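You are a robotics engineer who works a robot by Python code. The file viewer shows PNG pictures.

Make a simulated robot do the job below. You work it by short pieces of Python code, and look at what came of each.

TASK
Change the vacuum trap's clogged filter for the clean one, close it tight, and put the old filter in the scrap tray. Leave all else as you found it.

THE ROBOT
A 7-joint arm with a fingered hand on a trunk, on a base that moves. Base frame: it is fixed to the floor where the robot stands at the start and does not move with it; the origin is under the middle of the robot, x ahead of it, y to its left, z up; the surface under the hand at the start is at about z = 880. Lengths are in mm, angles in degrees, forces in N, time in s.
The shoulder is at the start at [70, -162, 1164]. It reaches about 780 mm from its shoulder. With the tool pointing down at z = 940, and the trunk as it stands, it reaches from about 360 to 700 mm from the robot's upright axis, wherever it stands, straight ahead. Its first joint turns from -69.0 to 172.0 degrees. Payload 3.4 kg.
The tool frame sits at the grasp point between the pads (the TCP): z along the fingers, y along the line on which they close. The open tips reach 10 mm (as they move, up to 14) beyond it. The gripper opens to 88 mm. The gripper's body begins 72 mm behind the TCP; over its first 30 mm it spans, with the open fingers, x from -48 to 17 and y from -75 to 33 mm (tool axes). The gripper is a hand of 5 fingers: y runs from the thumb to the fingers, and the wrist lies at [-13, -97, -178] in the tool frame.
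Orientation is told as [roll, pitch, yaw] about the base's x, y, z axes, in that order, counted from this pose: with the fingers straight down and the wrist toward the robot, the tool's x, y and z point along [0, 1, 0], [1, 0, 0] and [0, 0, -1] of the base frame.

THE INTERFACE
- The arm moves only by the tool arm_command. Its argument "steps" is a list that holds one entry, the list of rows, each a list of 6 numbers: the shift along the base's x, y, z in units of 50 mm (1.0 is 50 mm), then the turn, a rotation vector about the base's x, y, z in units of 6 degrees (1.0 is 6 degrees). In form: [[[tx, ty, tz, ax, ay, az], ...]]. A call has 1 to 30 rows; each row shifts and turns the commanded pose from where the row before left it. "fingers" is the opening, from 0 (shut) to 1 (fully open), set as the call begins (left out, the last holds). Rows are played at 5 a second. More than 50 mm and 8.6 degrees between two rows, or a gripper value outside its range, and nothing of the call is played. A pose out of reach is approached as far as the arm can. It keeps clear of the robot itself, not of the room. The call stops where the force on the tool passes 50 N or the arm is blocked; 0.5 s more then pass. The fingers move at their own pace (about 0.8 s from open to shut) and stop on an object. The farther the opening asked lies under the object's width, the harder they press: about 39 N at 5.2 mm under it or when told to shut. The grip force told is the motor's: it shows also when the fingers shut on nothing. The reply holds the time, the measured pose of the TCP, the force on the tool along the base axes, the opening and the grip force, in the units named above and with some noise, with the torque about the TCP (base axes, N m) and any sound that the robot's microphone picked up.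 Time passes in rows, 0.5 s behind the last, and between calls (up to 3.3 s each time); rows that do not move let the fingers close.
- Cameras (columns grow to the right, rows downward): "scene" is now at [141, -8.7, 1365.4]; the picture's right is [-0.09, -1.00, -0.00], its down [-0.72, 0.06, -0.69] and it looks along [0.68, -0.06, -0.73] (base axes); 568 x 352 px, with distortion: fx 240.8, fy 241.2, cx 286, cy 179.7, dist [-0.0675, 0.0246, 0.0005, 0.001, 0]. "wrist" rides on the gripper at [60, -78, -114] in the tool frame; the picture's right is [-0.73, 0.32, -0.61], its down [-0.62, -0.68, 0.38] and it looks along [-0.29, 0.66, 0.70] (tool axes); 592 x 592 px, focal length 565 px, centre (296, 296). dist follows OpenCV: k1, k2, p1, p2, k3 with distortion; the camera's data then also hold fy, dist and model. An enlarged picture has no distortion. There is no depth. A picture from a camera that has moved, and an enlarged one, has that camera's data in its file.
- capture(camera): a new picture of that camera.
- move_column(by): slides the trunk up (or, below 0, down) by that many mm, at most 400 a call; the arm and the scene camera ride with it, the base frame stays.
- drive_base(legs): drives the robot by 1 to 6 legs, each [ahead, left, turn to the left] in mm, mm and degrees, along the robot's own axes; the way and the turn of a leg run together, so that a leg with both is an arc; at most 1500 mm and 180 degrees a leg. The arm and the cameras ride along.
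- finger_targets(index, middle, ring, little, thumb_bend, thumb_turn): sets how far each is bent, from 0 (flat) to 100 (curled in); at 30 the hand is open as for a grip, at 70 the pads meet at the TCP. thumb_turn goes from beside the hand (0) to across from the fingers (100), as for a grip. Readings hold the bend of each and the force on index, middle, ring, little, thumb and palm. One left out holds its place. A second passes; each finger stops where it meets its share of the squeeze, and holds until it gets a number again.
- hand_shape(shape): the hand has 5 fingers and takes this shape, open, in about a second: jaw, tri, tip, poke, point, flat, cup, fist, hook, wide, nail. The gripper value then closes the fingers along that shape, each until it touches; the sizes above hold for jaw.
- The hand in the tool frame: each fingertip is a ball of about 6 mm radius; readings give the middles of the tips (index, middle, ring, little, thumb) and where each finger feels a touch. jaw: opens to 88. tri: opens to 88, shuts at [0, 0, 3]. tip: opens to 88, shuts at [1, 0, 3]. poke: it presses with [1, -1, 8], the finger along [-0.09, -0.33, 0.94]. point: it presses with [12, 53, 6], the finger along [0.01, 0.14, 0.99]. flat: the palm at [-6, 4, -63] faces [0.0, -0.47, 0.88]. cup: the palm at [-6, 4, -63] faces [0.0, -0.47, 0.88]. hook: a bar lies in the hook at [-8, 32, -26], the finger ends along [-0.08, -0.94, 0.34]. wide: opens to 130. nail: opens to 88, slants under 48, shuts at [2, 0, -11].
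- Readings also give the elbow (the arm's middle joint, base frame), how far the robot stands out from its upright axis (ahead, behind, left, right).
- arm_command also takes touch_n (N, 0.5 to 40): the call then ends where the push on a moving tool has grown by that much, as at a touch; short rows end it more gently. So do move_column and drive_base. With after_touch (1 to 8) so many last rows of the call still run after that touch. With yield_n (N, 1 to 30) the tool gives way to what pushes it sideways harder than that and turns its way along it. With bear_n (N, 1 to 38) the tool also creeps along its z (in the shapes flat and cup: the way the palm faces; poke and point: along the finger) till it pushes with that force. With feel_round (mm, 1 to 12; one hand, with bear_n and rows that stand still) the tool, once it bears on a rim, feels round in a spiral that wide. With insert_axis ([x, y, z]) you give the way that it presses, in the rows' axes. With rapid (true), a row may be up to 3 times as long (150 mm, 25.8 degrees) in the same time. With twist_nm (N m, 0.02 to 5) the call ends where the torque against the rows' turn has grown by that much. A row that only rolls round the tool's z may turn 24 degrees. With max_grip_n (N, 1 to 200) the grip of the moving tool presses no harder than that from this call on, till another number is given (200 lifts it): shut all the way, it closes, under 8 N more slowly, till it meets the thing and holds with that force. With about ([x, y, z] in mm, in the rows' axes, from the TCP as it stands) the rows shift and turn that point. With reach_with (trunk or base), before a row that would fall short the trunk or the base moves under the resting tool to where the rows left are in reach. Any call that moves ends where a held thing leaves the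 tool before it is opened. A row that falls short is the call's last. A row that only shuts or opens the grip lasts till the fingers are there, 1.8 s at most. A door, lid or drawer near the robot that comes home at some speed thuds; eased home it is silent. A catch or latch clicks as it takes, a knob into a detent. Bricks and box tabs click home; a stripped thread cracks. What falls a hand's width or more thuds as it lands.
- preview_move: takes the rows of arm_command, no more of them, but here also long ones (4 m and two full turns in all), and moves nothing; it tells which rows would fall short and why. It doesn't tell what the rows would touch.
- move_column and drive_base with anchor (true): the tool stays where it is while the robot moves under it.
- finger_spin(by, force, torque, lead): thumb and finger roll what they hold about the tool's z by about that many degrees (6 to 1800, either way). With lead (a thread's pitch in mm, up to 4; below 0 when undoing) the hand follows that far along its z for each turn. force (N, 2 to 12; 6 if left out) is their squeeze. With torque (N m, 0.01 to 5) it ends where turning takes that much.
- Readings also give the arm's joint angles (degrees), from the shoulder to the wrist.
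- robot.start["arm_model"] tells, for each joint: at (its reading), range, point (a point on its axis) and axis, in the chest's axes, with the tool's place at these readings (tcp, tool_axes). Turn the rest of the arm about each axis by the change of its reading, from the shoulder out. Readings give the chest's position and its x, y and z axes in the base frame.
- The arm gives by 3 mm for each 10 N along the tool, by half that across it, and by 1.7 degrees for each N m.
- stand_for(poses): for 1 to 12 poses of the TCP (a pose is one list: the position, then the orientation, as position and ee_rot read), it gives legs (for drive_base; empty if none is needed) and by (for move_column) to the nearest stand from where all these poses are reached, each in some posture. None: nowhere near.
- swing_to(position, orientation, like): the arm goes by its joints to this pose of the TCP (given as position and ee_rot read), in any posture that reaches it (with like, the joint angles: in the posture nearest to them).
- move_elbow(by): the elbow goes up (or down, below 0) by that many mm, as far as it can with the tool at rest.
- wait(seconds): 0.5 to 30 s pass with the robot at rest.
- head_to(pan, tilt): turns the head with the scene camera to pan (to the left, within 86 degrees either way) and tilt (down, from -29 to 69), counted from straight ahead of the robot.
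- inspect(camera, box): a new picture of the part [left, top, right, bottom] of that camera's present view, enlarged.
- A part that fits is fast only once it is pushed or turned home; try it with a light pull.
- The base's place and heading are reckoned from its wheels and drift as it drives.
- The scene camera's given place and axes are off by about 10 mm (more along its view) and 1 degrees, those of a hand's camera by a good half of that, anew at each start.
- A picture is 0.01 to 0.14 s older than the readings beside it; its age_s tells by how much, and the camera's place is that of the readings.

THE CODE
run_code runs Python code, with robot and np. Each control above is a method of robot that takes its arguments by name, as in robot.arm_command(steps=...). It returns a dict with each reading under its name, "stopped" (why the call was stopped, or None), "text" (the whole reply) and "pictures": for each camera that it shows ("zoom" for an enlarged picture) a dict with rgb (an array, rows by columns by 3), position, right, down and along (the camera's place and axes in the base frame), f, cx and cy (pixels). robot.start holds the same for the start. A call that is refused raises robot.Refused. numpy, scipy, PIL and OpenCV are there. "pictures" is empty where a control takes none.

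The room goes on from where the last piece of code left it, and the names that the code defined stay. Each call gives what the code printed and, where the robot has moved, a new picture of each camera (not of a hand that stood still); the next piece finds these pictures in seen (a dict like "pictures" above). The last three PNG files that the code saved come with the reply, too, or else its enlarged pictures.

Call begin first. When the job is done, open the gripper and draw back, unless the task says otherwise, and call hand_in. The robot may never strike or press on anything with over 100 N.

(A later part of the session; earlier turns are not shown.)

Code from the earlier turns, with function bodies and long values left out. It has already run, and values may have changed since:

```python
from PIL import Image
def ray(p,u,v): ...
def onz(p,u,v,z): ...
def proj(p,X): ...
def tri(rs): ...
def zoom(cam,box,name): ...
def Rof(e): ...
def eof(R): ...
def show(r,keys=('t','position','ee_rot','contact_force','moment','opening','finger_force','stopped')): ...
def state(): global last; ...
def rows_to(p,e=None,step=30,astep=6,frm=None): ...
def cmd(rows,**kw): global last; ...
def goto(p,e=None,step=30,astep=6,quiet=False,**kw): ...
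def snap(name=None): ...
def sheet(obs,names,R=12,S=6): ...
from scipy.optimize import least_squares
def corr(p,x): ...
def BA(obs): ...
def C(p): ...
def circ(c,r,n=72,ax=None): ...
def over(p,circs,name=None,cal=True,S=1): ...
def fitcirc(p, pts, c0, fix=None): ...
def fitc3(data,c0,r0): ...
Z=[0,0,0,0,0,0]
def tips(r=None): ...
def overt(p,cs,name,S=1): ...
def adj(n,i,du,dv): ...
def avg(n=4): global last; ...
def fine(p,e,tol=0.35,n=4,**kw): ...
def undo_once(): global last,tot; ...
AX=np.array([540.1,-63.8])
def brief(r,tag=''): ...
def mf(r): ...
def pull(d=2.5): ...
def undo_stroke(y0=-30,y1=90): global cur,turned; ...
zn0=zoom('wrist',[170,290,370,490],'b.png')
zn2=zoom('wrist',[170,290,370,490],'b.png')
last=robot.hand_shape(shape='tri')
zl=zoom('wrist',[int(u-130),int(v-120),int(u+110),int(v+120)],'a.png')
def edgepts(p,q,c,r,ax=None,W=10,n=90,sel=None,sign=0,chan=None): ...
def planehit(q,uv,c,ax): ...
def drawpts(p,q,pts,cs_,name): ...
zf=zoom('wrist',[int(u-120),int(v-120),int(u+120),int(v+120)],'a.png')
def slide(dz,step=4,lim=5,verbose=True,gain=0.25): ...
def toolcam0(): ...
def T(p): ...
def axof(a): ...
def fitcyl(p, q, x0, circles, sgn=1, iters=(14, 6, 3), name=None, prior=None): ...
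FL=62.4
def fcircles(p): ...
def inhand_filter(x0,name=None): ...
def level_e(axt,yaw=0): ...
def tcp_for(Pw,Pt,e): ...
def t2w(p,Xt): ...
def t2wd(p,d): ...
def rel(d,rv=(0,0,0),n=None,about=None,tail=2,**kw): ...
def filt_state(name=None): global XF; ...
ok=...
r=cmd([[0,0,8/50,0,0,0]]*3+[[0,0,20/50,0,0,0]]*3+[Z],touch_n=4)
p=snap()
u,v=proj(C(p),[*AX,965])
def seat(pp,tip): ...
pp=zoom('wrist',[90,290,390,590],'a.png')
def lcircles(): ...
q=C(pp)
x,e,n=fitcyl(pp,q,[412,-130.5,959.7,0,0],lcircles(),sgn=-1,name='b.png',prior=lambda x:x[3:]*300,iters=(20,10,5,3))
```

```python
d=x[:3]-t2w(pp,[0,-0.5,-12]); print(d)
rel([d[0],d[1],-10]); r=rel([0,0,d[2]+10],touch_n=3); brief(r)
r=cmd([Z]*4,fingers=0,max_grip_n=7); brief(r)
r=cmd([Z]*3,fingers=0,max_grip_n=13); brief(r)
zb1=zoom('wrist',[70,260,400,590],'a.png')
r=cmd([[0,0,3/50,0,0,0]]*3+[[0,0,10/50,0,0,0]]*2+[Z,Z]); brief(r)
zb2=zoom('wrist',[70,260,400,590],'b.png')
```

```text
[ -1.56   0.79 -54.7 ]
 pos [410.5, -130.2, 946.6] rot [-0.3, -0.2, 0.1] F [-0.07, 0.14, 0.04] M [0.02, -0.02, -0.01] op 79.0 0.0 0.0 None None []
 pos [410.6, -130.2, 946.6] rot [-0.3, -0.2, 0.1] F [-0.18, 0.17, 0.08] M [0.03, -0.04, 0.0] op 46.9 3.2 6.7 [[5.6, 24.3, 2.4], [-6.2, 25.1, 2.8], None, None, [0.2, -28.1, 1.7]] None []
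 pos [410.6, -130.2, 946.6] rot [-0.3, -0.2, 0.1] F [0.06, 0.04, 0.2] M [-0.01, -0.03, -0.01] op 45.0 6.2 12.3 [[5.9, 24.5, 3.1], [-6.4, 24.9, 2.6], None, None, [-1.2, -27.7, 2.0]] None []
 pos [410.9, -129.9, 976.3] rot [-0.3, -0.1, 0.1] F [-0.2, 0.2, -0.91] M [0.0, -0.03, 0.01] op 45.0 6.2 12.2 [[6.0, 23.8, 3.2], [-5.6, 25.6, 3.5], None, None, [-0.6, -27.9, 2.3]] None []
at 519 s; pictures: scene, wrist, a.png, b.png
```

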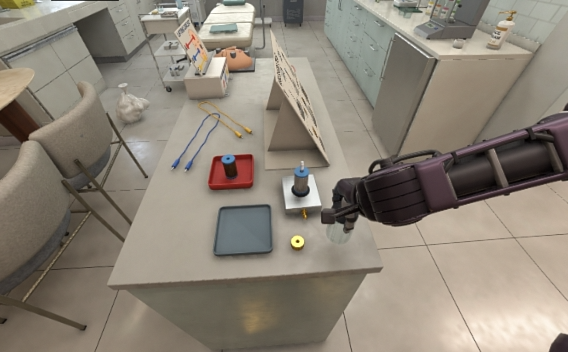

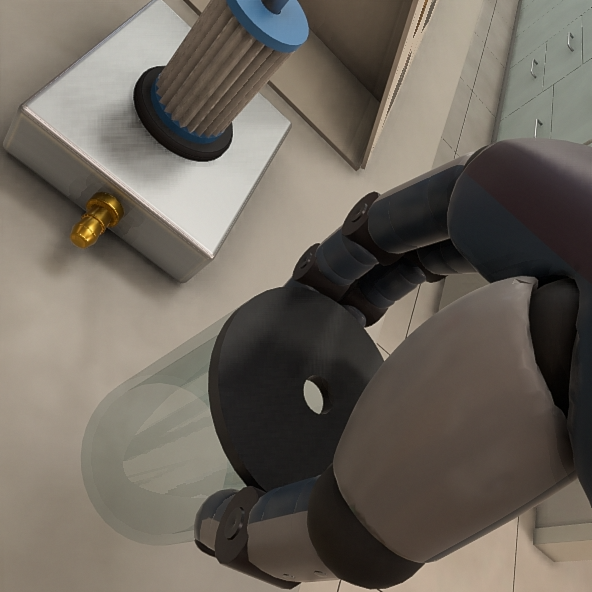

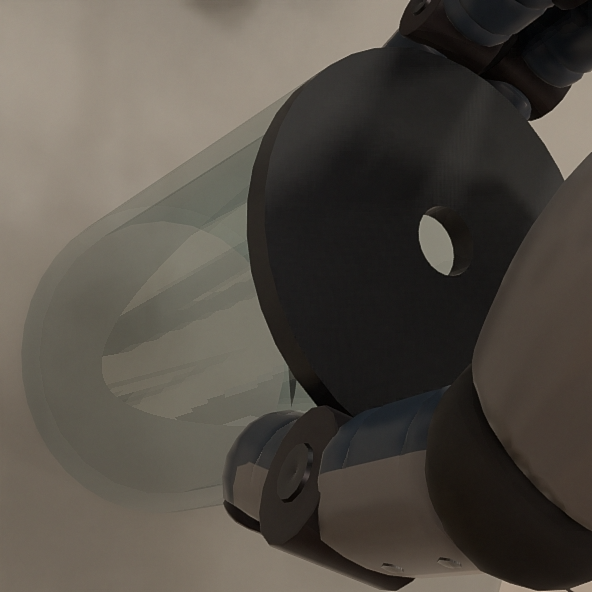

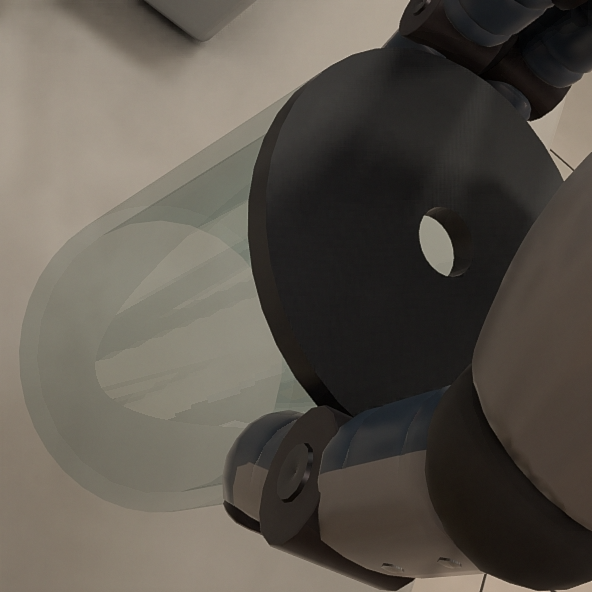

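```python
BL=78.3
def bcircles(): return [(0,27.3,lambda u:(u[1]<60 and u[0]<385) or (u[1]<130 and u[0]<385) or (u[0]>530 and u[1]<180)),(0,4.6,lambda u:u[0]<440),(3.6,27.3,lambda u:u[0]<300 and 130<u[1]<370),(BL,27.1,lambda u:u[0]<70 or (u[1]>470 and u[0]<150))]
for pp,nm in [(zb1,'a.png'),(zb2,'b.png')]:
    XB,e,n=fitcyl(pp,T(pp),[0,-1.3,-12,0,0],bcircles(),name=nm,iters=(14,8,4,3))
    print(XB[:3],np.degrees(XB[3:]),XB[:3]+axof(XB[3:])*BL,e,n, 'world tilt',np.degrees(t2wd(pp,axof(XB[3:]))[:2]))
goto([412,-130,1100],step=15)
goto([541.5,-64,1100],[0,0,0],step=15); state()
zb3=zoom('wrist',[0,380,212,592],'c.png')
```

```text
[ -1.42  -1.84 -13.02] [ 0.57 -0.36] [-0.65 -2.32 65.28] 0.03748837922240611 [21, 51, 21, 39] world tilt [-0.17  0.31]
[ -1.55  -1.86 -12.95] [ 0.94 -0.42] [-0.27 -2.44 65.34] 0.04088959259838276 [22, 52, 21, 42] world tilt [-0.37  0.63]
{'t': 520.7, 'position': [411.6, -132.3, 1098.4], 'ee_rot': [-0.3, -0.2, 0.1], 'contact_force': [0.9, 0.2, -0.5], 'moment': [0.01, 0.01, 0.02], 'opening': 44.7, 'finger_force': 12.8, 'stopped': None}
{'t': 523.8, 'position': [542.8, -61.1, 1101.1], 'ee_rot': [0.3, 0.0, 0.2], 'contact_force': [0.1, -0.6, -1.1], 'moment': [0.01, 0.06, -0.02], 'opening': 44.7, 'finger_force': 13.0, 'stopped': None}
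at 524 s; pictures: scene, wrist, a.png, b.png, c.png
```

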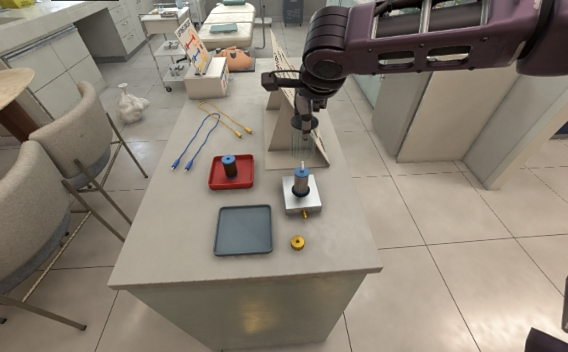

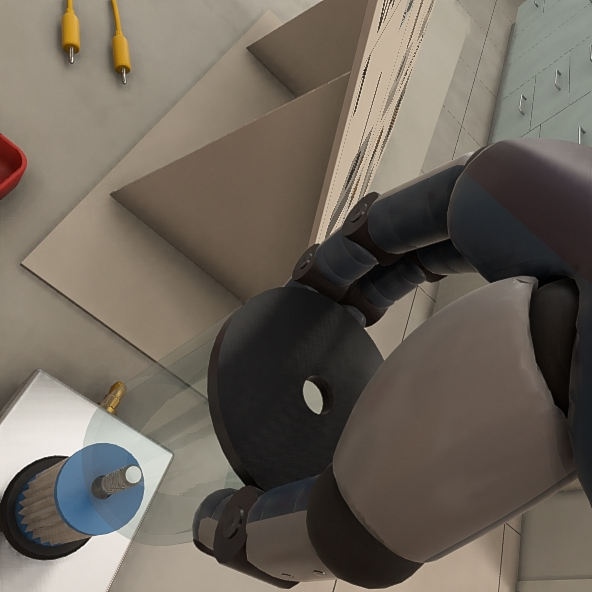

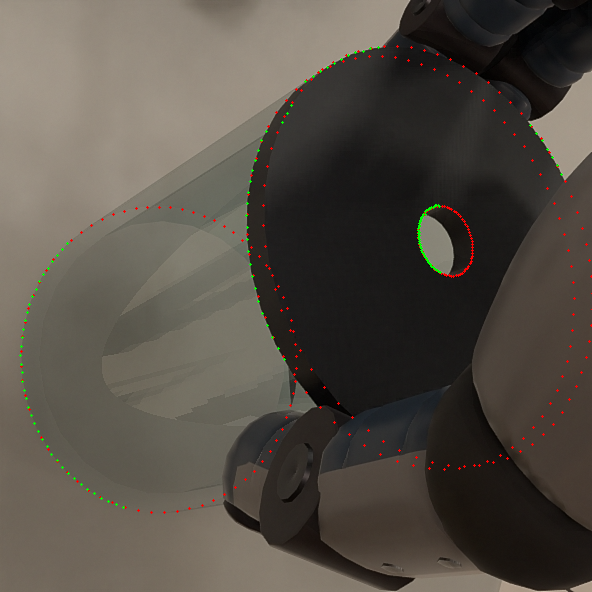

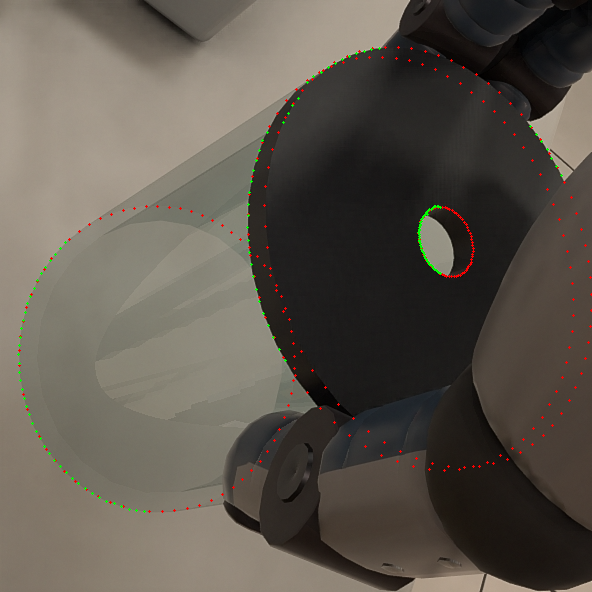

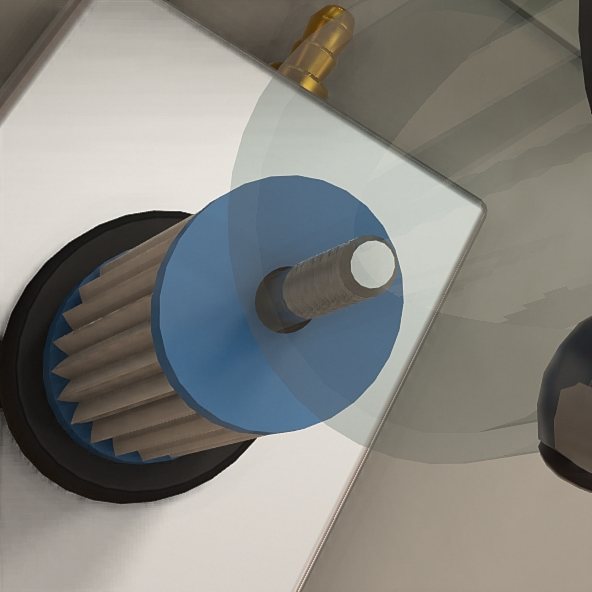

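```python
def bowl_state(name=None):
    global XB
    pp=robot.inspect(camera='wrist',box=[70,260,400,590])['pictures']['zoom']
    XB,e,n=fitcyl(pp,T(pp),XB,bcircles(),name=name,iters=(8,4,3))
    b=t2w(pp,XB[:3]+axof(XB[3:])*BL);a=t2wd(pp,axof(XB[3:]));t=t2w(pp,XB[:3])
    print('bottom',b,'top',t,'tilt',np.degrees(a[:2]),'in tool',XB[:3],np.degrees(XB[3:]),'fit',round(e,3),n,'tcp cam',t2w(pp,[0,0,0]),'read',last['position'])
    return b,a,t,pp
tip=onz(C(zb3),373,264,1006.5); print(tip)
b,a,t,pp=bowl_state()
rv=np.degrees(np.cross(a,[0,0,-1.]))
rel([*(tip-t)[:2],-10],rv,about=t-np.array(last['position']))
r=rel([0,0,-45],touch_n=2.5); brief(r)
b,a,t,pp=bowl_state('a.png')
zb4=zoom('wrist',[0,340,252,592],'b.png')
```

```text
[ 539.95  -64.32 1006.5 ]
bottom [ 540.64  -62.27 1035.26] top [ 541.29  -63.38 1113.55] tilt [-0.47  0.81] in tool [ -1.42  -2.01 -13.  ] [ 0.59 -0.33] fit 0.041 [22, 51, 21, 42] tcp cam [ 543.26  -61.9  1100.55] read [542.8, -61.1, 1101.2]
 pos [541.2, -63.2, 1046.3] rot [-0.5, -0.5, 0.3] F [0.32, 0.2, -0.71] M [0.0, 0.03, 0.01] op 44.9 6.0 12.9 [[6.0, 23.6, 2.5], [-6.3, 23.9, 3.1], None, None, [-1.0, -27.1, 2.4]] None []
bottom [537.95 -63.48 979.9 ] top [ 537.69  -63.29 1058.2 ] tilt [ 0.19 -0.14] in tool [ -1.64  -2.04 -13.  ] [ 0.36 -0.33] fit 0.051 [22, 51, 21, 39] tcp cam [ 539.85  -61.77 1045.21] read [541.2, -63.2, 1046.3]
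at 528 s; pictures: scene, wrist, a.png, b.png
```

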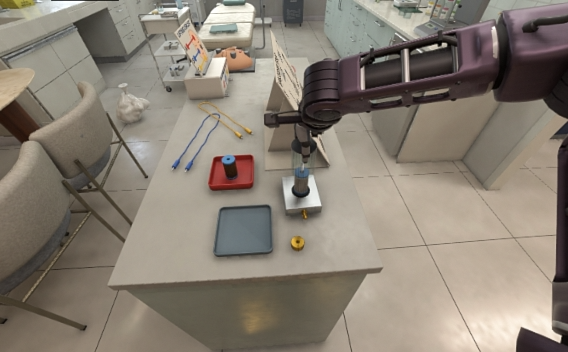

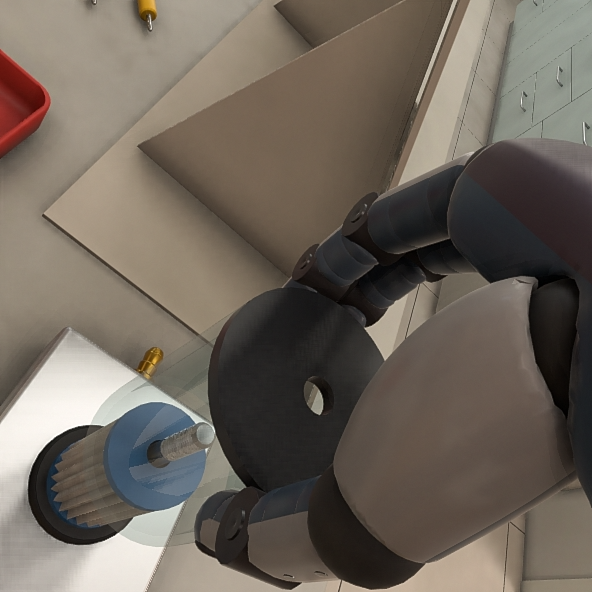

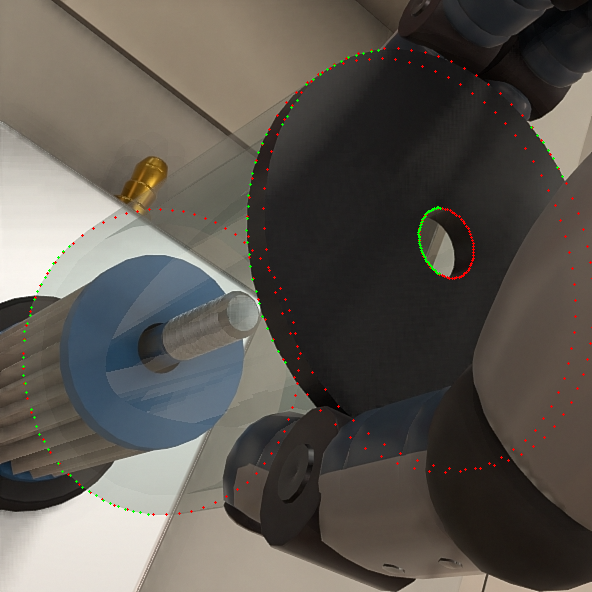

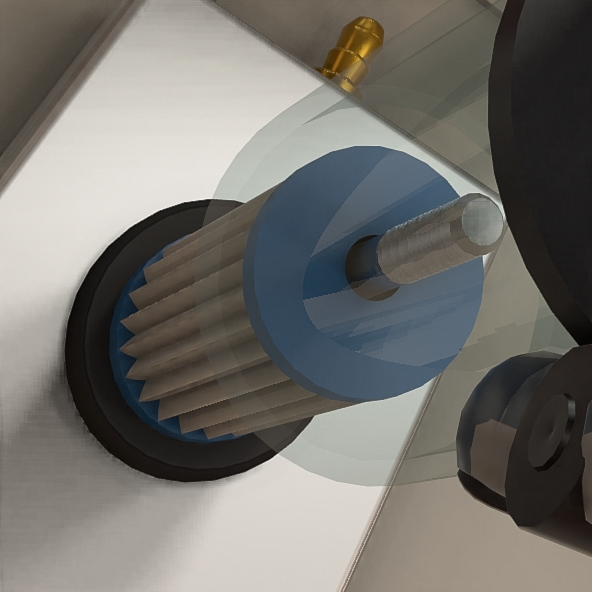

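```python
def boss(pp,name=None,tip=False,sel=None):
    q=C(pp)
    cir=[(0,23.92,sel or (lambda u:u[0]<proj(q,[*AX,911])[0]+10))]
    if tip: cir.append((-95.6,2.75,None))
    x,e,n=fitcyl(pp,q,[*AX,910.9,0,0],cir,sgn=-1,name=name,prior=lambda x:np.r_[x[3:]*3000,(x[2]-910.9)*0.1],iters=(14,8,4))
    print('boss',x[:3],e,n);return x[:3]
print('tip',onz(C(zb4),482,221,1006.5))
c=boss(zb4,'a.png',tip=True); c2=boss(zb4)
```

```text
tip [ 539.14  -62.12 1006.5 ]
boss [539.51 -62.44 910.78] 0.16791526892889186 [65, 85]
boss [540.03 -62.81 908.38] 0.07416707353923968 [65]
at 528 s; pictures: a.png
```

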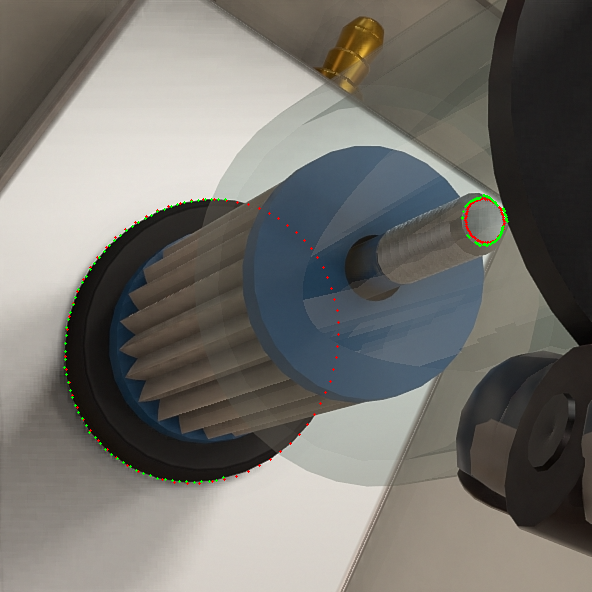

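```python
rel([1.7,1.0,-4]); r=rel([0,0,-38],touch_n=2.5); brief(r)
b,a,t,pp=bowl_state('a.png')
zb5=zoom('wrist',[20,330,272,582],'b.png')
c2=boss(zb5,'c.png')
```

```text
pos [542.2, -63.2, 1005.0] rot [-0.5, -0.5, 0.3] F [-0.13, 0.24, -0.83] M [0.07, 0.02, -0.01] op 44.7 6.2 12.8 [[6.2, 24.4, 3.1], [-5.7, 23.8, 2.7], None, None, [-0.2, -29.3, 2.9]] None []
bottom [540.12 -63.98 939.13] top [ 539.69  -64.01 1017.43] tilt [0.31 0.02] in tool [ -1.37  -2.22 -13.17] [ 0.42 -0.19] fit 0.039 [23, 52, 20, 41] tcp cam [ 542.02  -62.72 1004.27] read [542.2, -63.2, 1005.0]
boss [540.17 -63.92 910.39] 0.07009776167006798 [63]
at 530 s; pictures: scene, wrist, a.png, b.png, c.png
```

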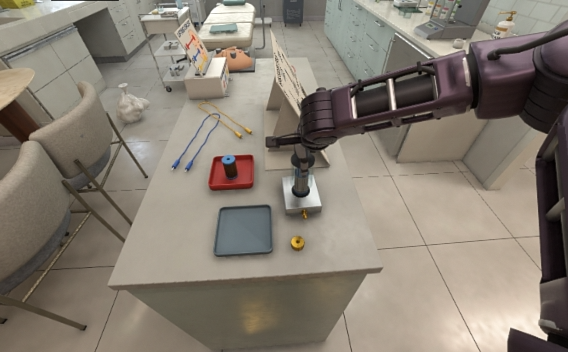

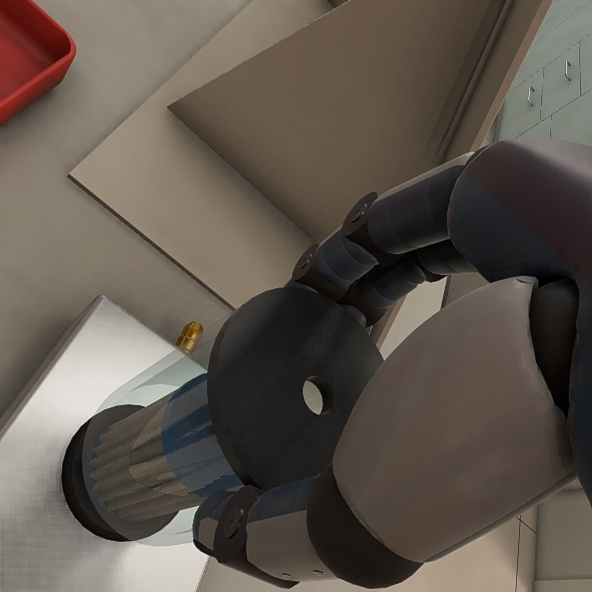

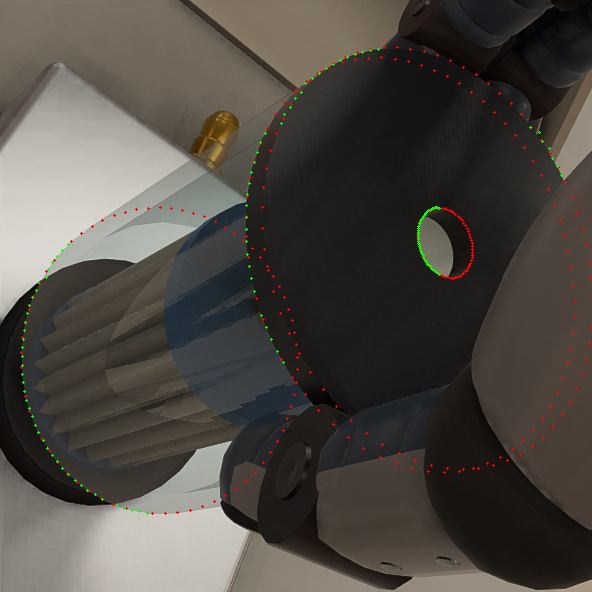

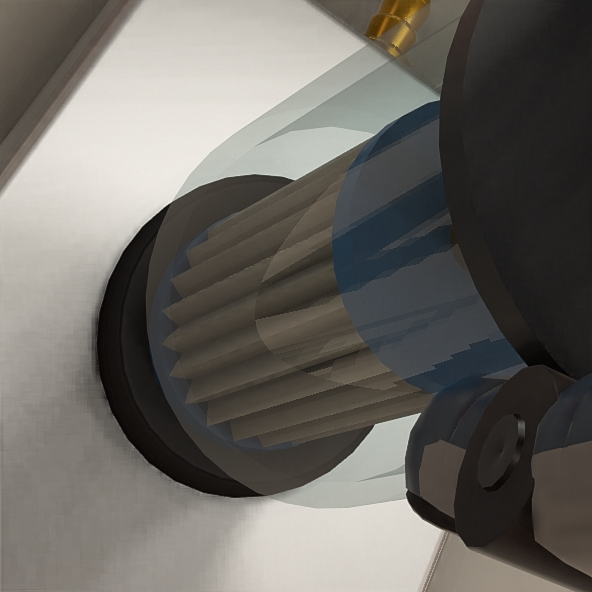

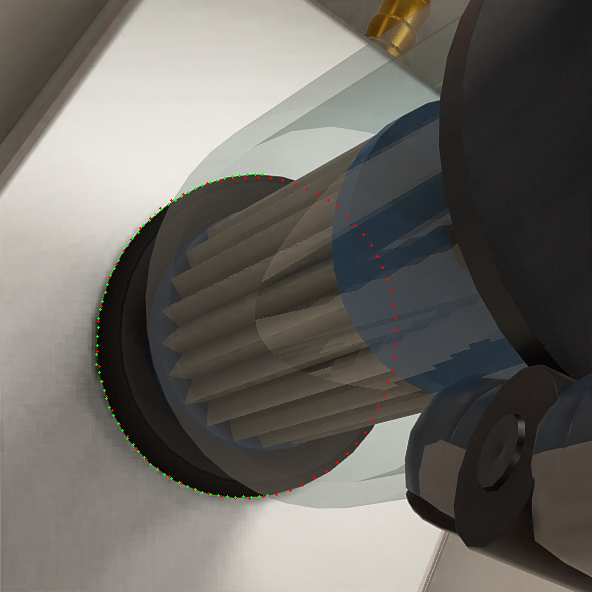

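```python
ok=slide(-20,step=2.5,lim=1.5)
b,a,t,pp=bowl_state('a.png')
if ok:
    ok=slide(-13.5,step=1.5,lim=2)
    b,a,t,pp=bowl_state('b.png')
zs=zoom('scene',[272,150,336,214],'c.png')
```

```text
[542.7, -61.4, 1001.2] [ 0.28 -0.06 -0.38] 44.7 None []
[542.3, -63.4, 998.1] [ 0.12  0.15 -0.74] 44.7 None []
[541.2, -63.7, 995.8] [ 0.11  0.09 -0.84] 44.7 None []
[542.4, -63.2, 992.9] [ 0.35 -0.17 -0.61] 44.7 None []
[542.3, -62.8, 991.6] [-0.07  0.44 -0.64] 44.7 None []
[540.5, -62.2, 989.3] [ 0.03  0.41 -0.61] 44.7 None []
[542.8, -62.5, 985.7] [ 0.11 -0.18 -0.42] 44.7 None []
[542.3, -62.9, 983.8] [-0.1   0.03 -0.63] 44.7 None []
bottom [539.87 -63.55 919.17] top [539.35 -63.16 997.47] tilt [ 0.38 -0.29] in tool [ -1.48  -2.13 -13.03] [ 0.24 -0.22] fit 0.083 [21, 52, 20, 39] tcp cam [541.61 -61.79 984.45] read [542.3, -62.9, 983.8]
[541.8, -62.4, 983.6] [ 0.44 -0.17 -0.44] 44.7 None []
[541.7, -63.0, 980.6] [ 0.14  0.1  -0.59] 44.7 None []
[541.4, -61.8, 980.0] [-0.05 -0.11 -0.16] 44.7 None []
[542.1, -62.7, 977.1] [ 0.18 -0.16 -0.36] 44.7 None []
[542.1, -62.2, 977.1] [ 0.2   0.02 -0.86] 44.7 None []
[542.3, -62.2, 975.9] [0.56 0.48 2.42] 44.6 None []
LIMIT
bottom [539.39 -63.97 909.94] top [539.31 -64.01 988.24] tilt [0.05 0.02] in tool [ -1.94  -2.29 -13.48] [ 0.48 -0.4 ] fit 0.043 [22, 46, 21, 42] tcp cam [541.7  -62.17 974.77] read [542.3, -62.2, 975.9]
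at 546 s; pictures: scene, wrist, a.png, b.png, c.png
```

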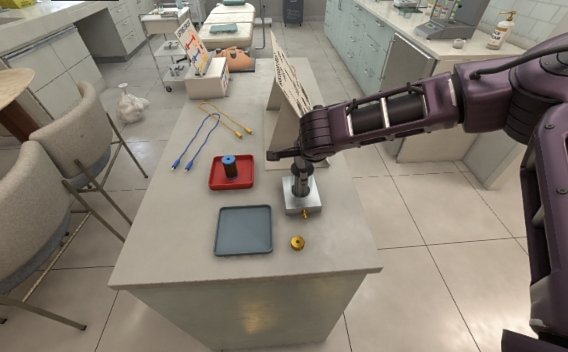

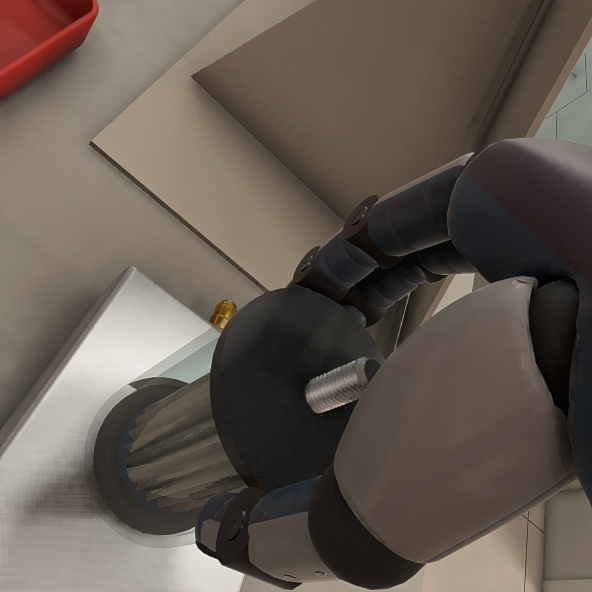

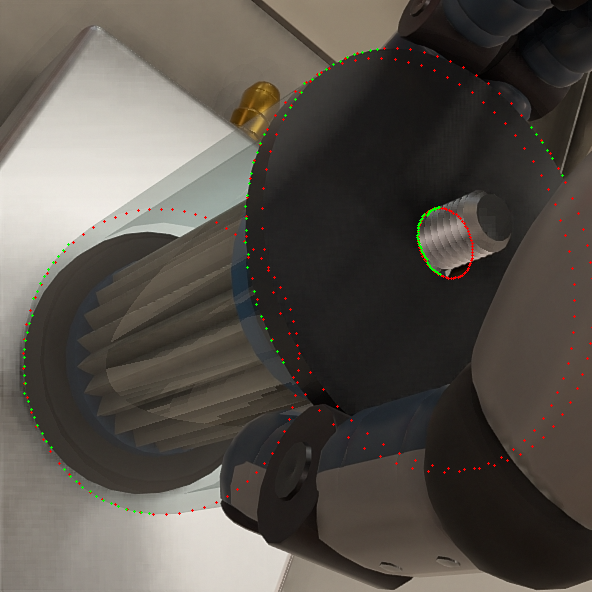

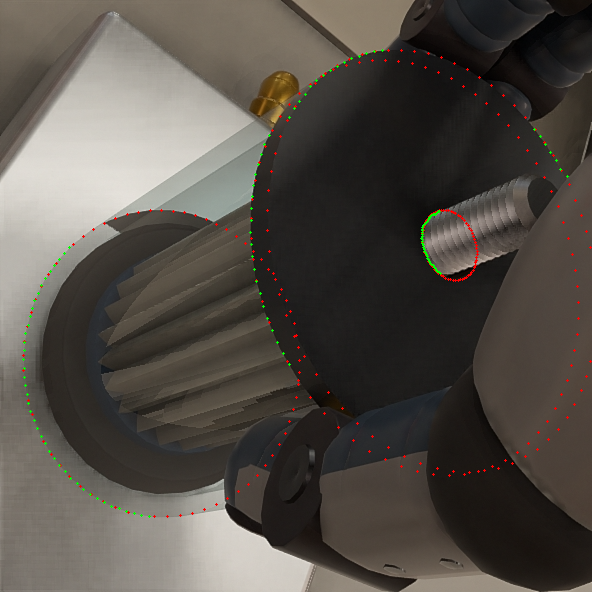

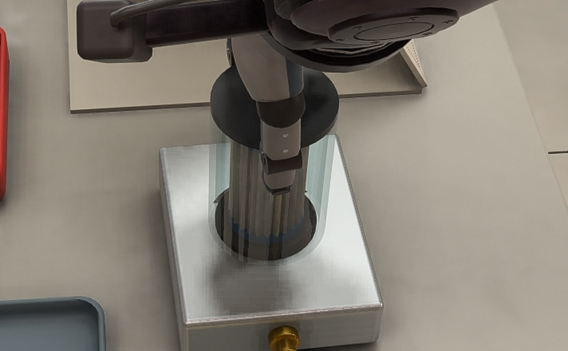

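```python
r=cmd([Z]*4,fingers=0.9); brief(r)
r=cmd([[0,0,8/50,0,0,0]]*3+[[0,0,20/50,0,0,0]]*3+[Z],touch_n=4); brief(r)
goto([500,-64,1060],[0,0,0]); state()
p=snap(); u,v=proj(C(p),[*AX,975])
zl2=zoom('wrist',[int(u-130),int(v-120),int(u+110),int(v+120)],'a.png')
Image.fromarray(np.hstack([zl['rgb'],zl2['rgb']])).save('a.png')
for pp in (zl,zl2):
    x,e,n=fitcyl(pp,C(pp),[*AX,988,0,0],[(0,27.3,lambda u:u[0]>240 and (u[1]<370 or u[0]>380)),(-18.4,2.75,None)],sgn=-1,prior=lambda x:x[3:]*300,iters=(14,6,3),name='b.png')
    print(x,e,n)
last=robot.hand_shape(shape='tip'); cmd([Z]*2,fingers=0.5)
```

```text
pos [541.9, -63.4, 974.1] rot [-0.5, -0.5, 0.3] F [0.15, 0.08, 0.62] M [0.02, 0.05, -0.01] op 80.4 0.0 0.0 None None []
 pos [540.7, -63.5, 1058.1] rot [-0.5, -0.6, 0.3] F [-0.9, -0.1, -0.1] M [-0.01, 0.01, 0.02] op 80.3 0.0 0.0 None None []
{'t': 552.2, 'position': [500.5, -62.3, 1060.9], 'ee_rot': [-0.4, -0.1, -0.3], 'contact_force': [0.1, 0.2, 0.2], 'moment': [0.0, 0.0, 0.03], 'opening': 80.3, 'finger_force': 0.0, 'stopped': None}
[539.79 -63.51 988.66   0.01   0.  ] 0.14543678785880765 [67, 115]
[535.1  -62.14 993.91  -0.     0.  ] 0.12202114260107999 [46, 120]
at 555 s; pictures: scene, wrist, a.png, b.png
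```

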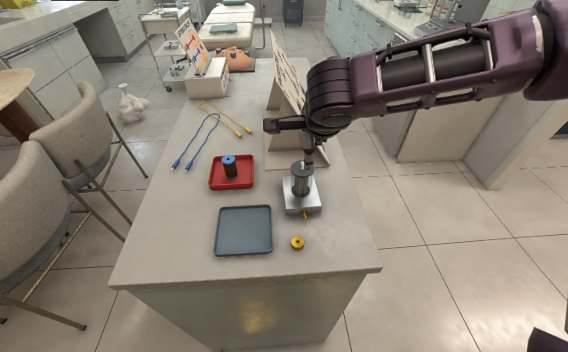

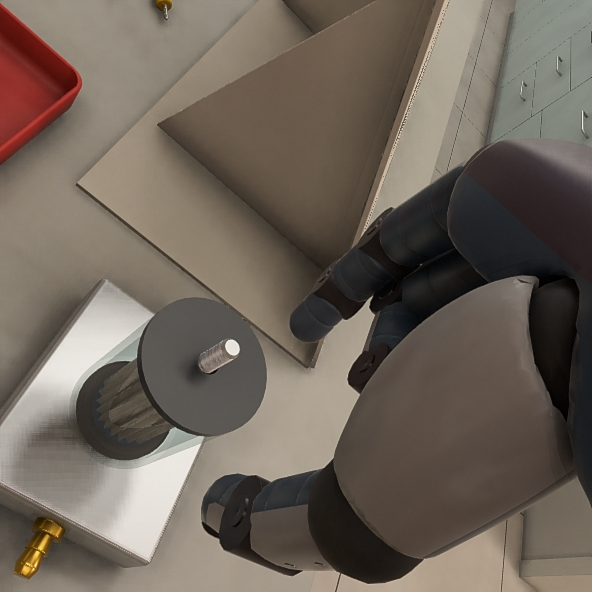

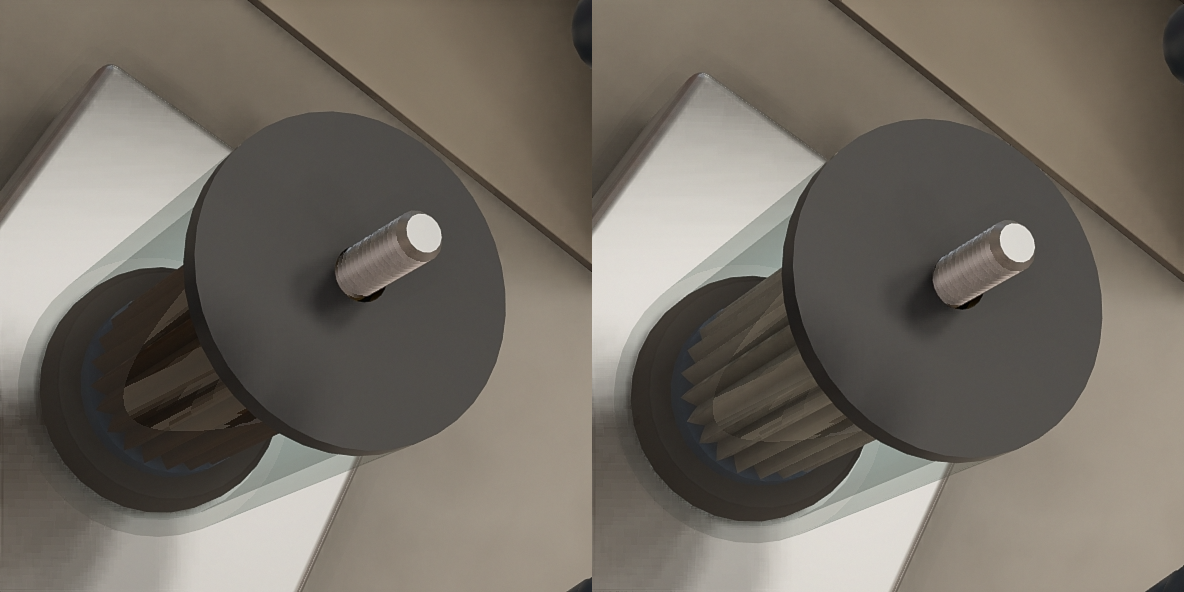

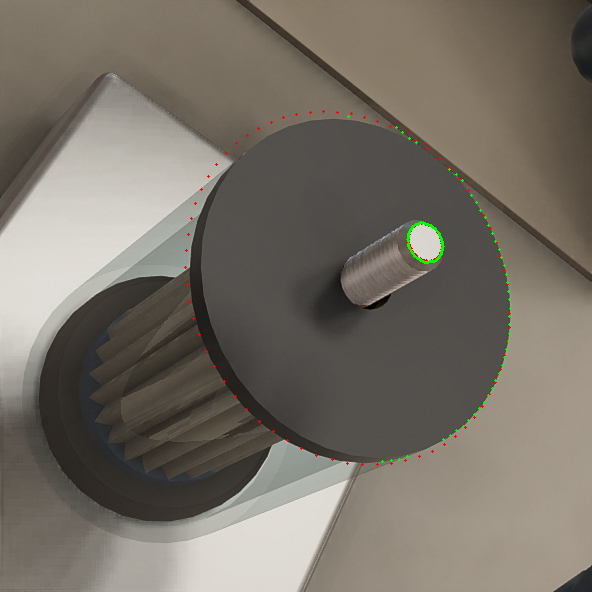

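```python
res_=[]
for k,(pos,e) in enumerate([([540,-95,1055],[0,0,85]),([440,-64,1010],[0,0,0])]):
    if k==1: goto([460,-64,1055],[0,0,0])
    goto(pos,e); state(); p=snap(); u,v=proj(C(p),[*AX,960]); print(u,v)
    box=[int(np.clip(u-150,0,292)),int(np.clip(v-150,0,292))];box+= [box[0]+300,box[1]+300]
    res_.append(zoom('wrist',box,'ab'[k]+'.png'))
```

```text
{'t': 558.8, 'position': [540.4, -98.1, 1054.6], 'ee_rot': [0.0, 0.1, 85.0], 'contact_force': [-0.3, 0.3, 1.6], 'moment': [0.01, 0.02, -0.01], 'opening': 43.5, 'finger_force': 0.0, 'stopped': None}
170.74819656965673 392.0056106942607
{'t': 562.9, 'position': [458.8, -61.8, 1056.8], 'ee_rot': [0.1, 0.0, 0.1], 'contact_force': [0.3, 0.9, 0.4], 'moment': [-0.02, -0.04, -0.01], 'opening': 43.5, 'finger_force': 0.0, 'stopped': None}
{'t': 563.8, 'position': [440.0, -63.9, 1008.8], 'ee_rot': [0.1, 0.0, 0.1], 'contact_force': [1.0, 0.6, -0.3], 'moment': [0.0, -0.01, 0.01], 'opening': 43.5, 'finger_force': 0.1, 'stopped': None}
293.6495436809789 238.2292112363515
at 564 s; pictures: scene, wrist, a.png, b.png
```

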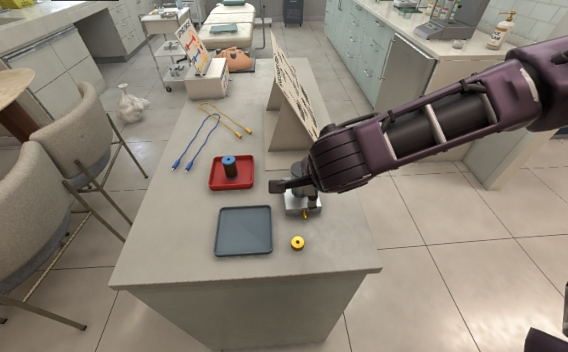

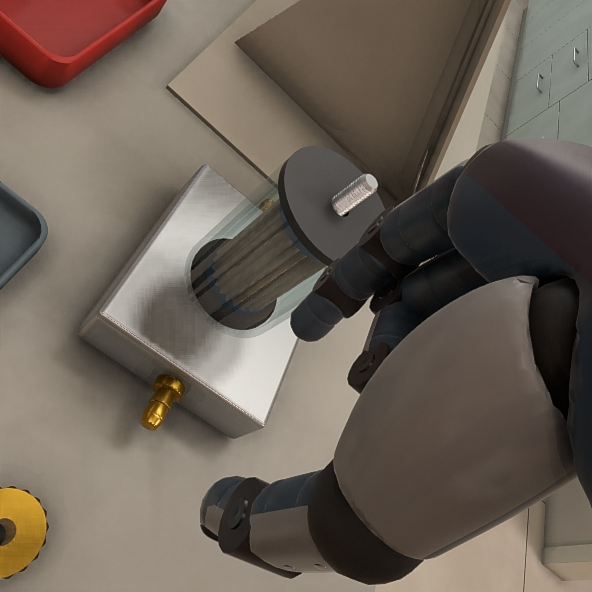

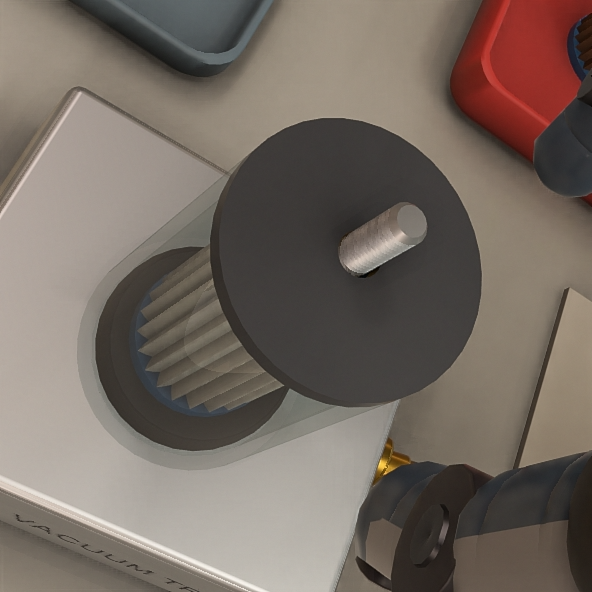

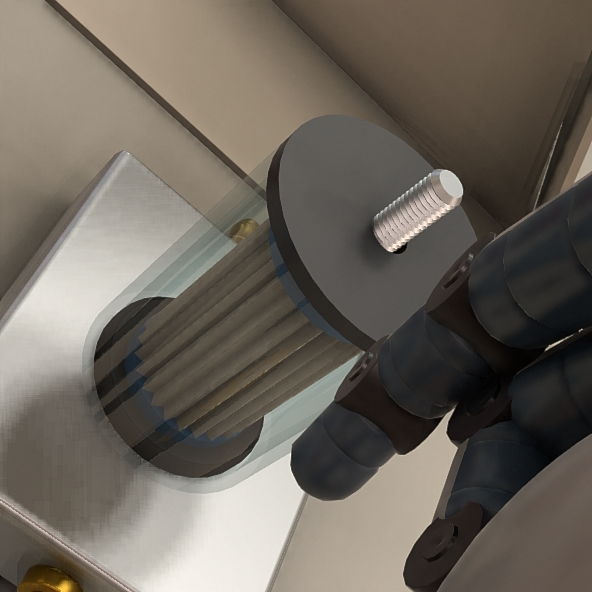

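```python
def lid_rel(pp,tip,sel):
    q=C(pp); c=onz(q,*tip,1006.5)
    q=dict(q); q['position']=q['position']-np.array([c[0],c[1],0])
    pts=edgepts(pp,q,[0,0,988.2],27.3,W=8,sel=sel,n=120)
    return q,pts
D=[lid_rel(zl2,(425,242),lambda u:u[0]>250 and (u[1]<370 or u[0]>390)),
   lid_rel(res_[0],(412,221),lambda u:u[0]>265 and (u[1]<350 or u[0]>390)),
   lid_rel(res_[1],(451,185.5),lambda u:u[0]>305 and u[1]<160)]
def rs(v,D):
    return np.concatenate([[np.linalg.norm(onz(q,u,w,v[2])[:2]-v[:2])-v[3] for u,w in pts] for q,pts in D])
s=least_squares(rs,[0,0,988,27.3],args=(D,),loss='soft_l1',f_scale=.1);print(s.x,np.median(abs(s.fun)),[len(d[1]) for d in D])
D0=[lid_rel(zl,(423,232),lambda u:u[0]>245 and (u[1]<370 or u[0]>390))]
s0=least_squares(lambda v:rs([0,0,v[0],v[1]],D0),[988,27.3],loss='soft_l1',f_scale=.1);print('before, if centred',s0.x,np.median(abs(s0.fun)))
```

```text
[ -0.05  -0.56 988.73  27.13] 0.12193332506799592 [68, 71, 24]
before, if centred [987.1   27.95] 0.20831812834654428
at 564 s; pictures: none, as the robot has not moved
```

```python
goto([405,-40,1000],[0,0,0],step=20)
goto([405,-40,915],[0,0,0],step=15); state()
pp=zoom('wrist',[150,320,350,520],'a.png')
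q=C(pp)
for R_ in (13.7,14.0,14.3):
    x,e,n=fitcyl(pp,q,[405,-40,895,0,0],[(0,R_,lambda u:u[1]<400),(0,4.3,None)],sgn=-1,name='b.png',prior=lambda x:x[3:]*300,iters=(16,8,4,3))
    print(R_,x,e,n)
```

```text
{'t': 565.4, 'position': [404.3, -39.7, 998.5], 'ee_rot': [-0.3, 0.1, -0.3], 'contact_force': [0.8, -0.9, 0.4], 'moment': [-0.01, -0.02, 0.0], 'opening': 43.5, 'finger_force': 0.1, 'stopped': None}
{'t': 567.3, 'position': [406.0, -41.2, 914.3], 'ee_rot': [0.3, -0.2, 0.2], 'contact_force': [-0.3, -0.3, -0.3], 'moment': [0.0, 0.01, -0.01], 'opening': 43.5, 'finger_force': 0.1, 'stopped': None}
13.7 [401.69 -38.75 900.78  -0.     0.  ] 0.051639717426112064 [81, 116]
14.0 [403.01 -39.77 898.41  -0.    -0.  ] 0.029307738082239077 [79, 119]
14.3 [404.25 -40.75 896.14  -0.    -0.  ] 0.09128853859933184 [81, 119]
at 568 s; pictures: scene, wrist, a.png, b.png
```

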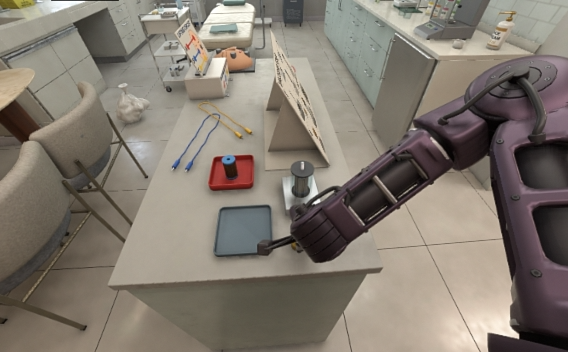

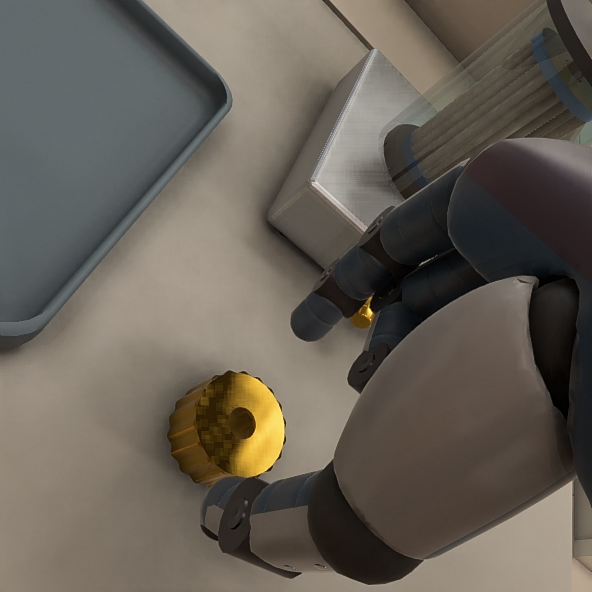

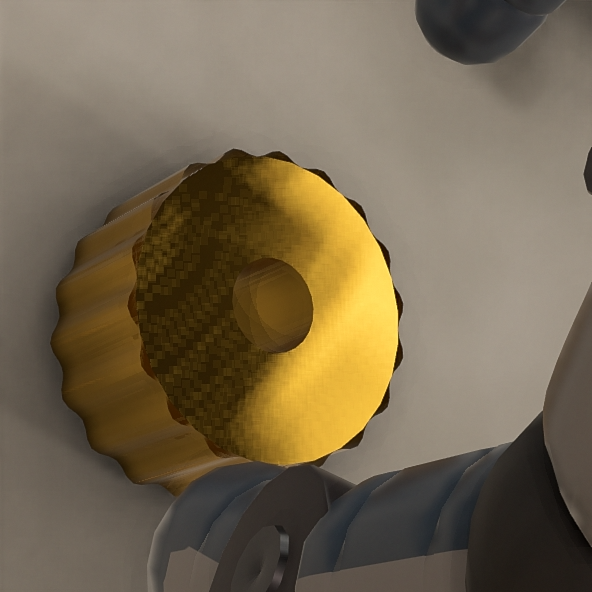

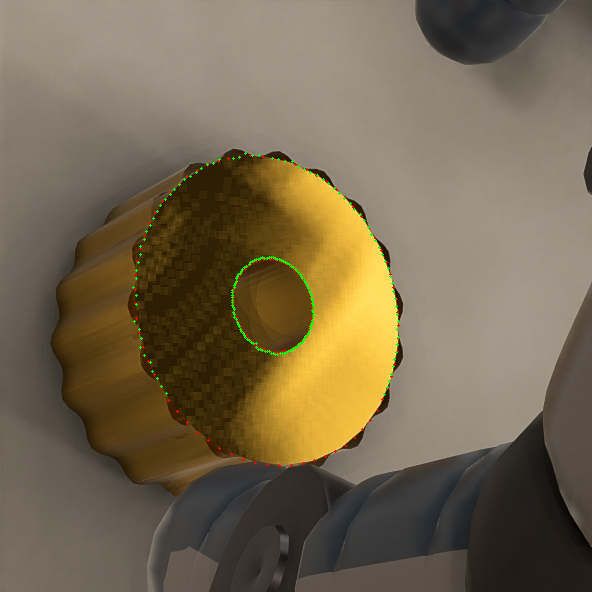

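```python
NR=14.2
def nut_fit(x0,name=None,free=False,box=[170,290,370,490],pp=None):
    if pp is None: pp=robot.inspect(camera='wrist',box=box)['pictures']['zoom']
    x,e,n=fitcyl(pp,T(pp),x0,[(0,NR,lambda u:u[1]<420),(0,4.37,None)],name=name,prior=(lambda x:x[3:]*(1 if free else 300)),iters=(16,8,4,3))
    print('nut',x[:3],np.degrees(x[3:]),round(e,3),n);return x,pp
x,_=nut_fit([0,0,-2,0,0],pp=zn0); x,_=nut_fit([0,0,-2,0,0],pp=zn2)
x,e,n=fitcyl(pp,q,[404,-40.5,896.5,0,0],[(0,NR,lambda u:u[1]<400),(0,4.37,None)],sgn=-1,prior=lambda x:x[3:]*300,iters=(8,4,3))
d=x[:3]-t2w(pp,[0,0,-3]);print(x,d)
rel([d[0],d[1],-6]); r=rel([0,0,d[2]+6],n=6,touch_n=2.5); brief(r)
x,pq=nut_fit([0,0,-3,0,0],'a.png')
```

```text
nut [-1.12 -0.14 -2.05] [-0. -0.] 0.044 [76, 115]
nut [-1.25 -1.06 -1.76] [-0.  0.] 0.029 [73, 117]
[404.04 -40.56 896.57  -0.    -0.  ] [ -1.34  -0.95 -22.58]
 pos [406.6, -40.9, 892.1] rot [0.3, -0.2, 0.2] F [0.48, -0.03, 0.01] M [0.01, 0.0, -0.01] op 43.5 0.1 0.0 None None []
nut [-0.71  0.21 -3.27] [-0.  0.] 0.038 [74, 118]
at 570 s; pictures: scene, wrist, a.png
```

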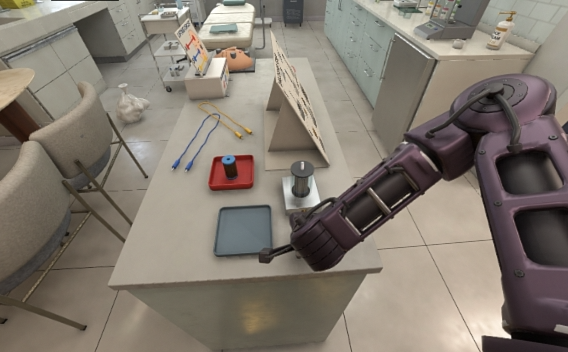

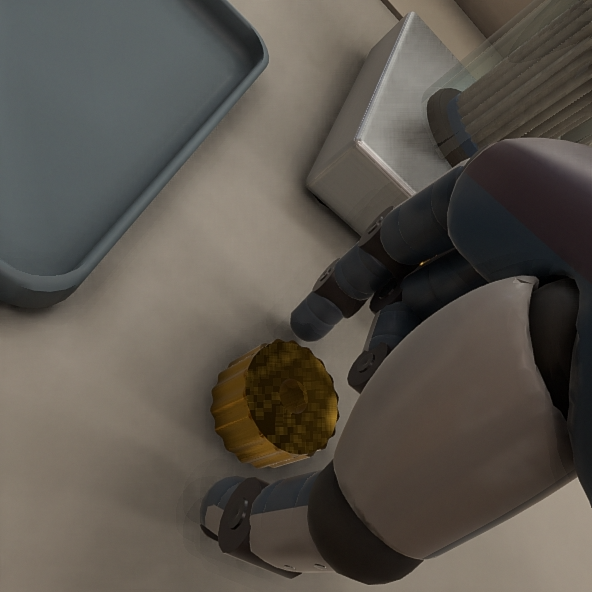

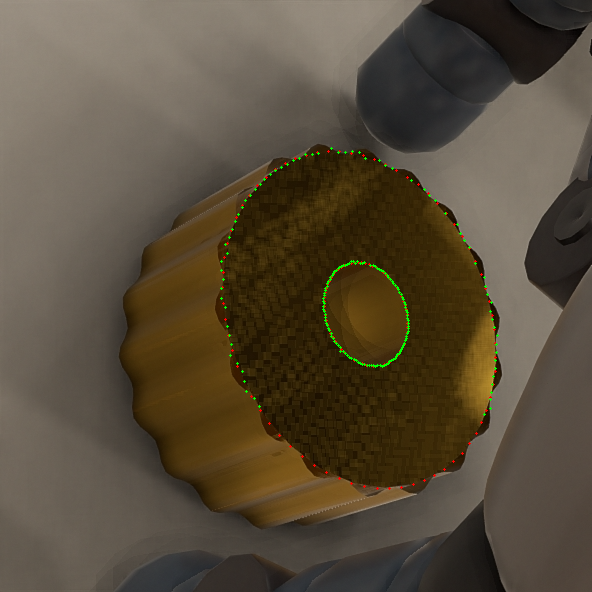

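```python
rel([0,-0.3,0.2])
r=cmd([Z]*4,fingers=0,max_grip_n=7); brief(r)
r=cmd([Z]*3,fingers=0,max_grip_n=10); brief(r)
XN0,pn0=nut_fit([0,0,-3,0,0],'a.png')
x,_=nut_fit([0,0,-3,0,0],free=True,pp=pn0)
r=cmd([[0,0,3/50,0,0,0]]*3+[[0,0,10/50,0,0,0]]*2+[Z,Z]); brief(r)
XN,pn1=nut_fit([0,0,-3,0,0],'b.png',free=True)
goto([405,-40,1045],step=15)
goto([541,-63.3,1045],[0,0,0],step=15); state()
XN,pn2=nut_fit(XN,'c.png',free=True)
```

```text
pos [406.6, -41.0, 892.2] rot [0.3, -0.2, 0.2] F [-0.01, 0.14, -0.04] M [0.0, 0.01, 0.01] op 24.5 5.9 6.0 [[-0.1, 15.3, 2.9], None, None, None, [0.5, -14.4, 2.9]] None []
 pos [406.7, -41.0, 892.2] rot [0.3, -0.2, 0.2] F [0.03, -0.08, 0.25] M [0.04, -0.01, -0.02] op 23.3 9.7 9.6 [[-0.1, 15.1, 2.3], None, None, None, [-0.2, -13.5, 2.5]] None []
nut [-1.25  0.2  -2.87] [-0. -0.] 0.04 [82, 117]
nut [-1.23  0.17 -2.92] [-0.21 -0.31] 0.036 [81, 115]
 pos [404.5, -41.2, 922.1] rot [0.3, -0.2, 0.2] F [-0.21, -0.5, -0.69] M [-0.03, 0.03, 0.01] op 22.9 9.4 9.5 [[-0.6, 15.2, 3.0], None, None, None, [-0.2, -13.5, 3.2]] None []
nut [-1.24  0.21 -2.63] [-0.13 -0.58] 0.039 [81, 114]
{'t': 577.9, 'position': [405.3, -40.2, 1044.6], 'ee_rot': [0.3, -0.2, 0.2], 'contact_force': [-1.2, 0.6, -0.8], 'moment': [-0.02, -0.02, 0.01], 'opening': 22.9, 'finger_force': 10.1, 'stopped': None}
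{'t': 580.5, 'position': [540.4, -63.4, 1045.0], 'ee_rot': [-0.2, 0.0, 0.2], 'contact_force': [-0.4, 0.2, -1.2], 'moment': [0.02, -0.03, 0.02], 'opening': 22.8, 'finger_force': 9.9, 'stopped': None}
nut [-1.77  0.39 -2.46] [-0.45 -0.74] 0.044 [78, 115]
at 581 s; pictures: scene, wrist, a.png, b.png, c.png
```

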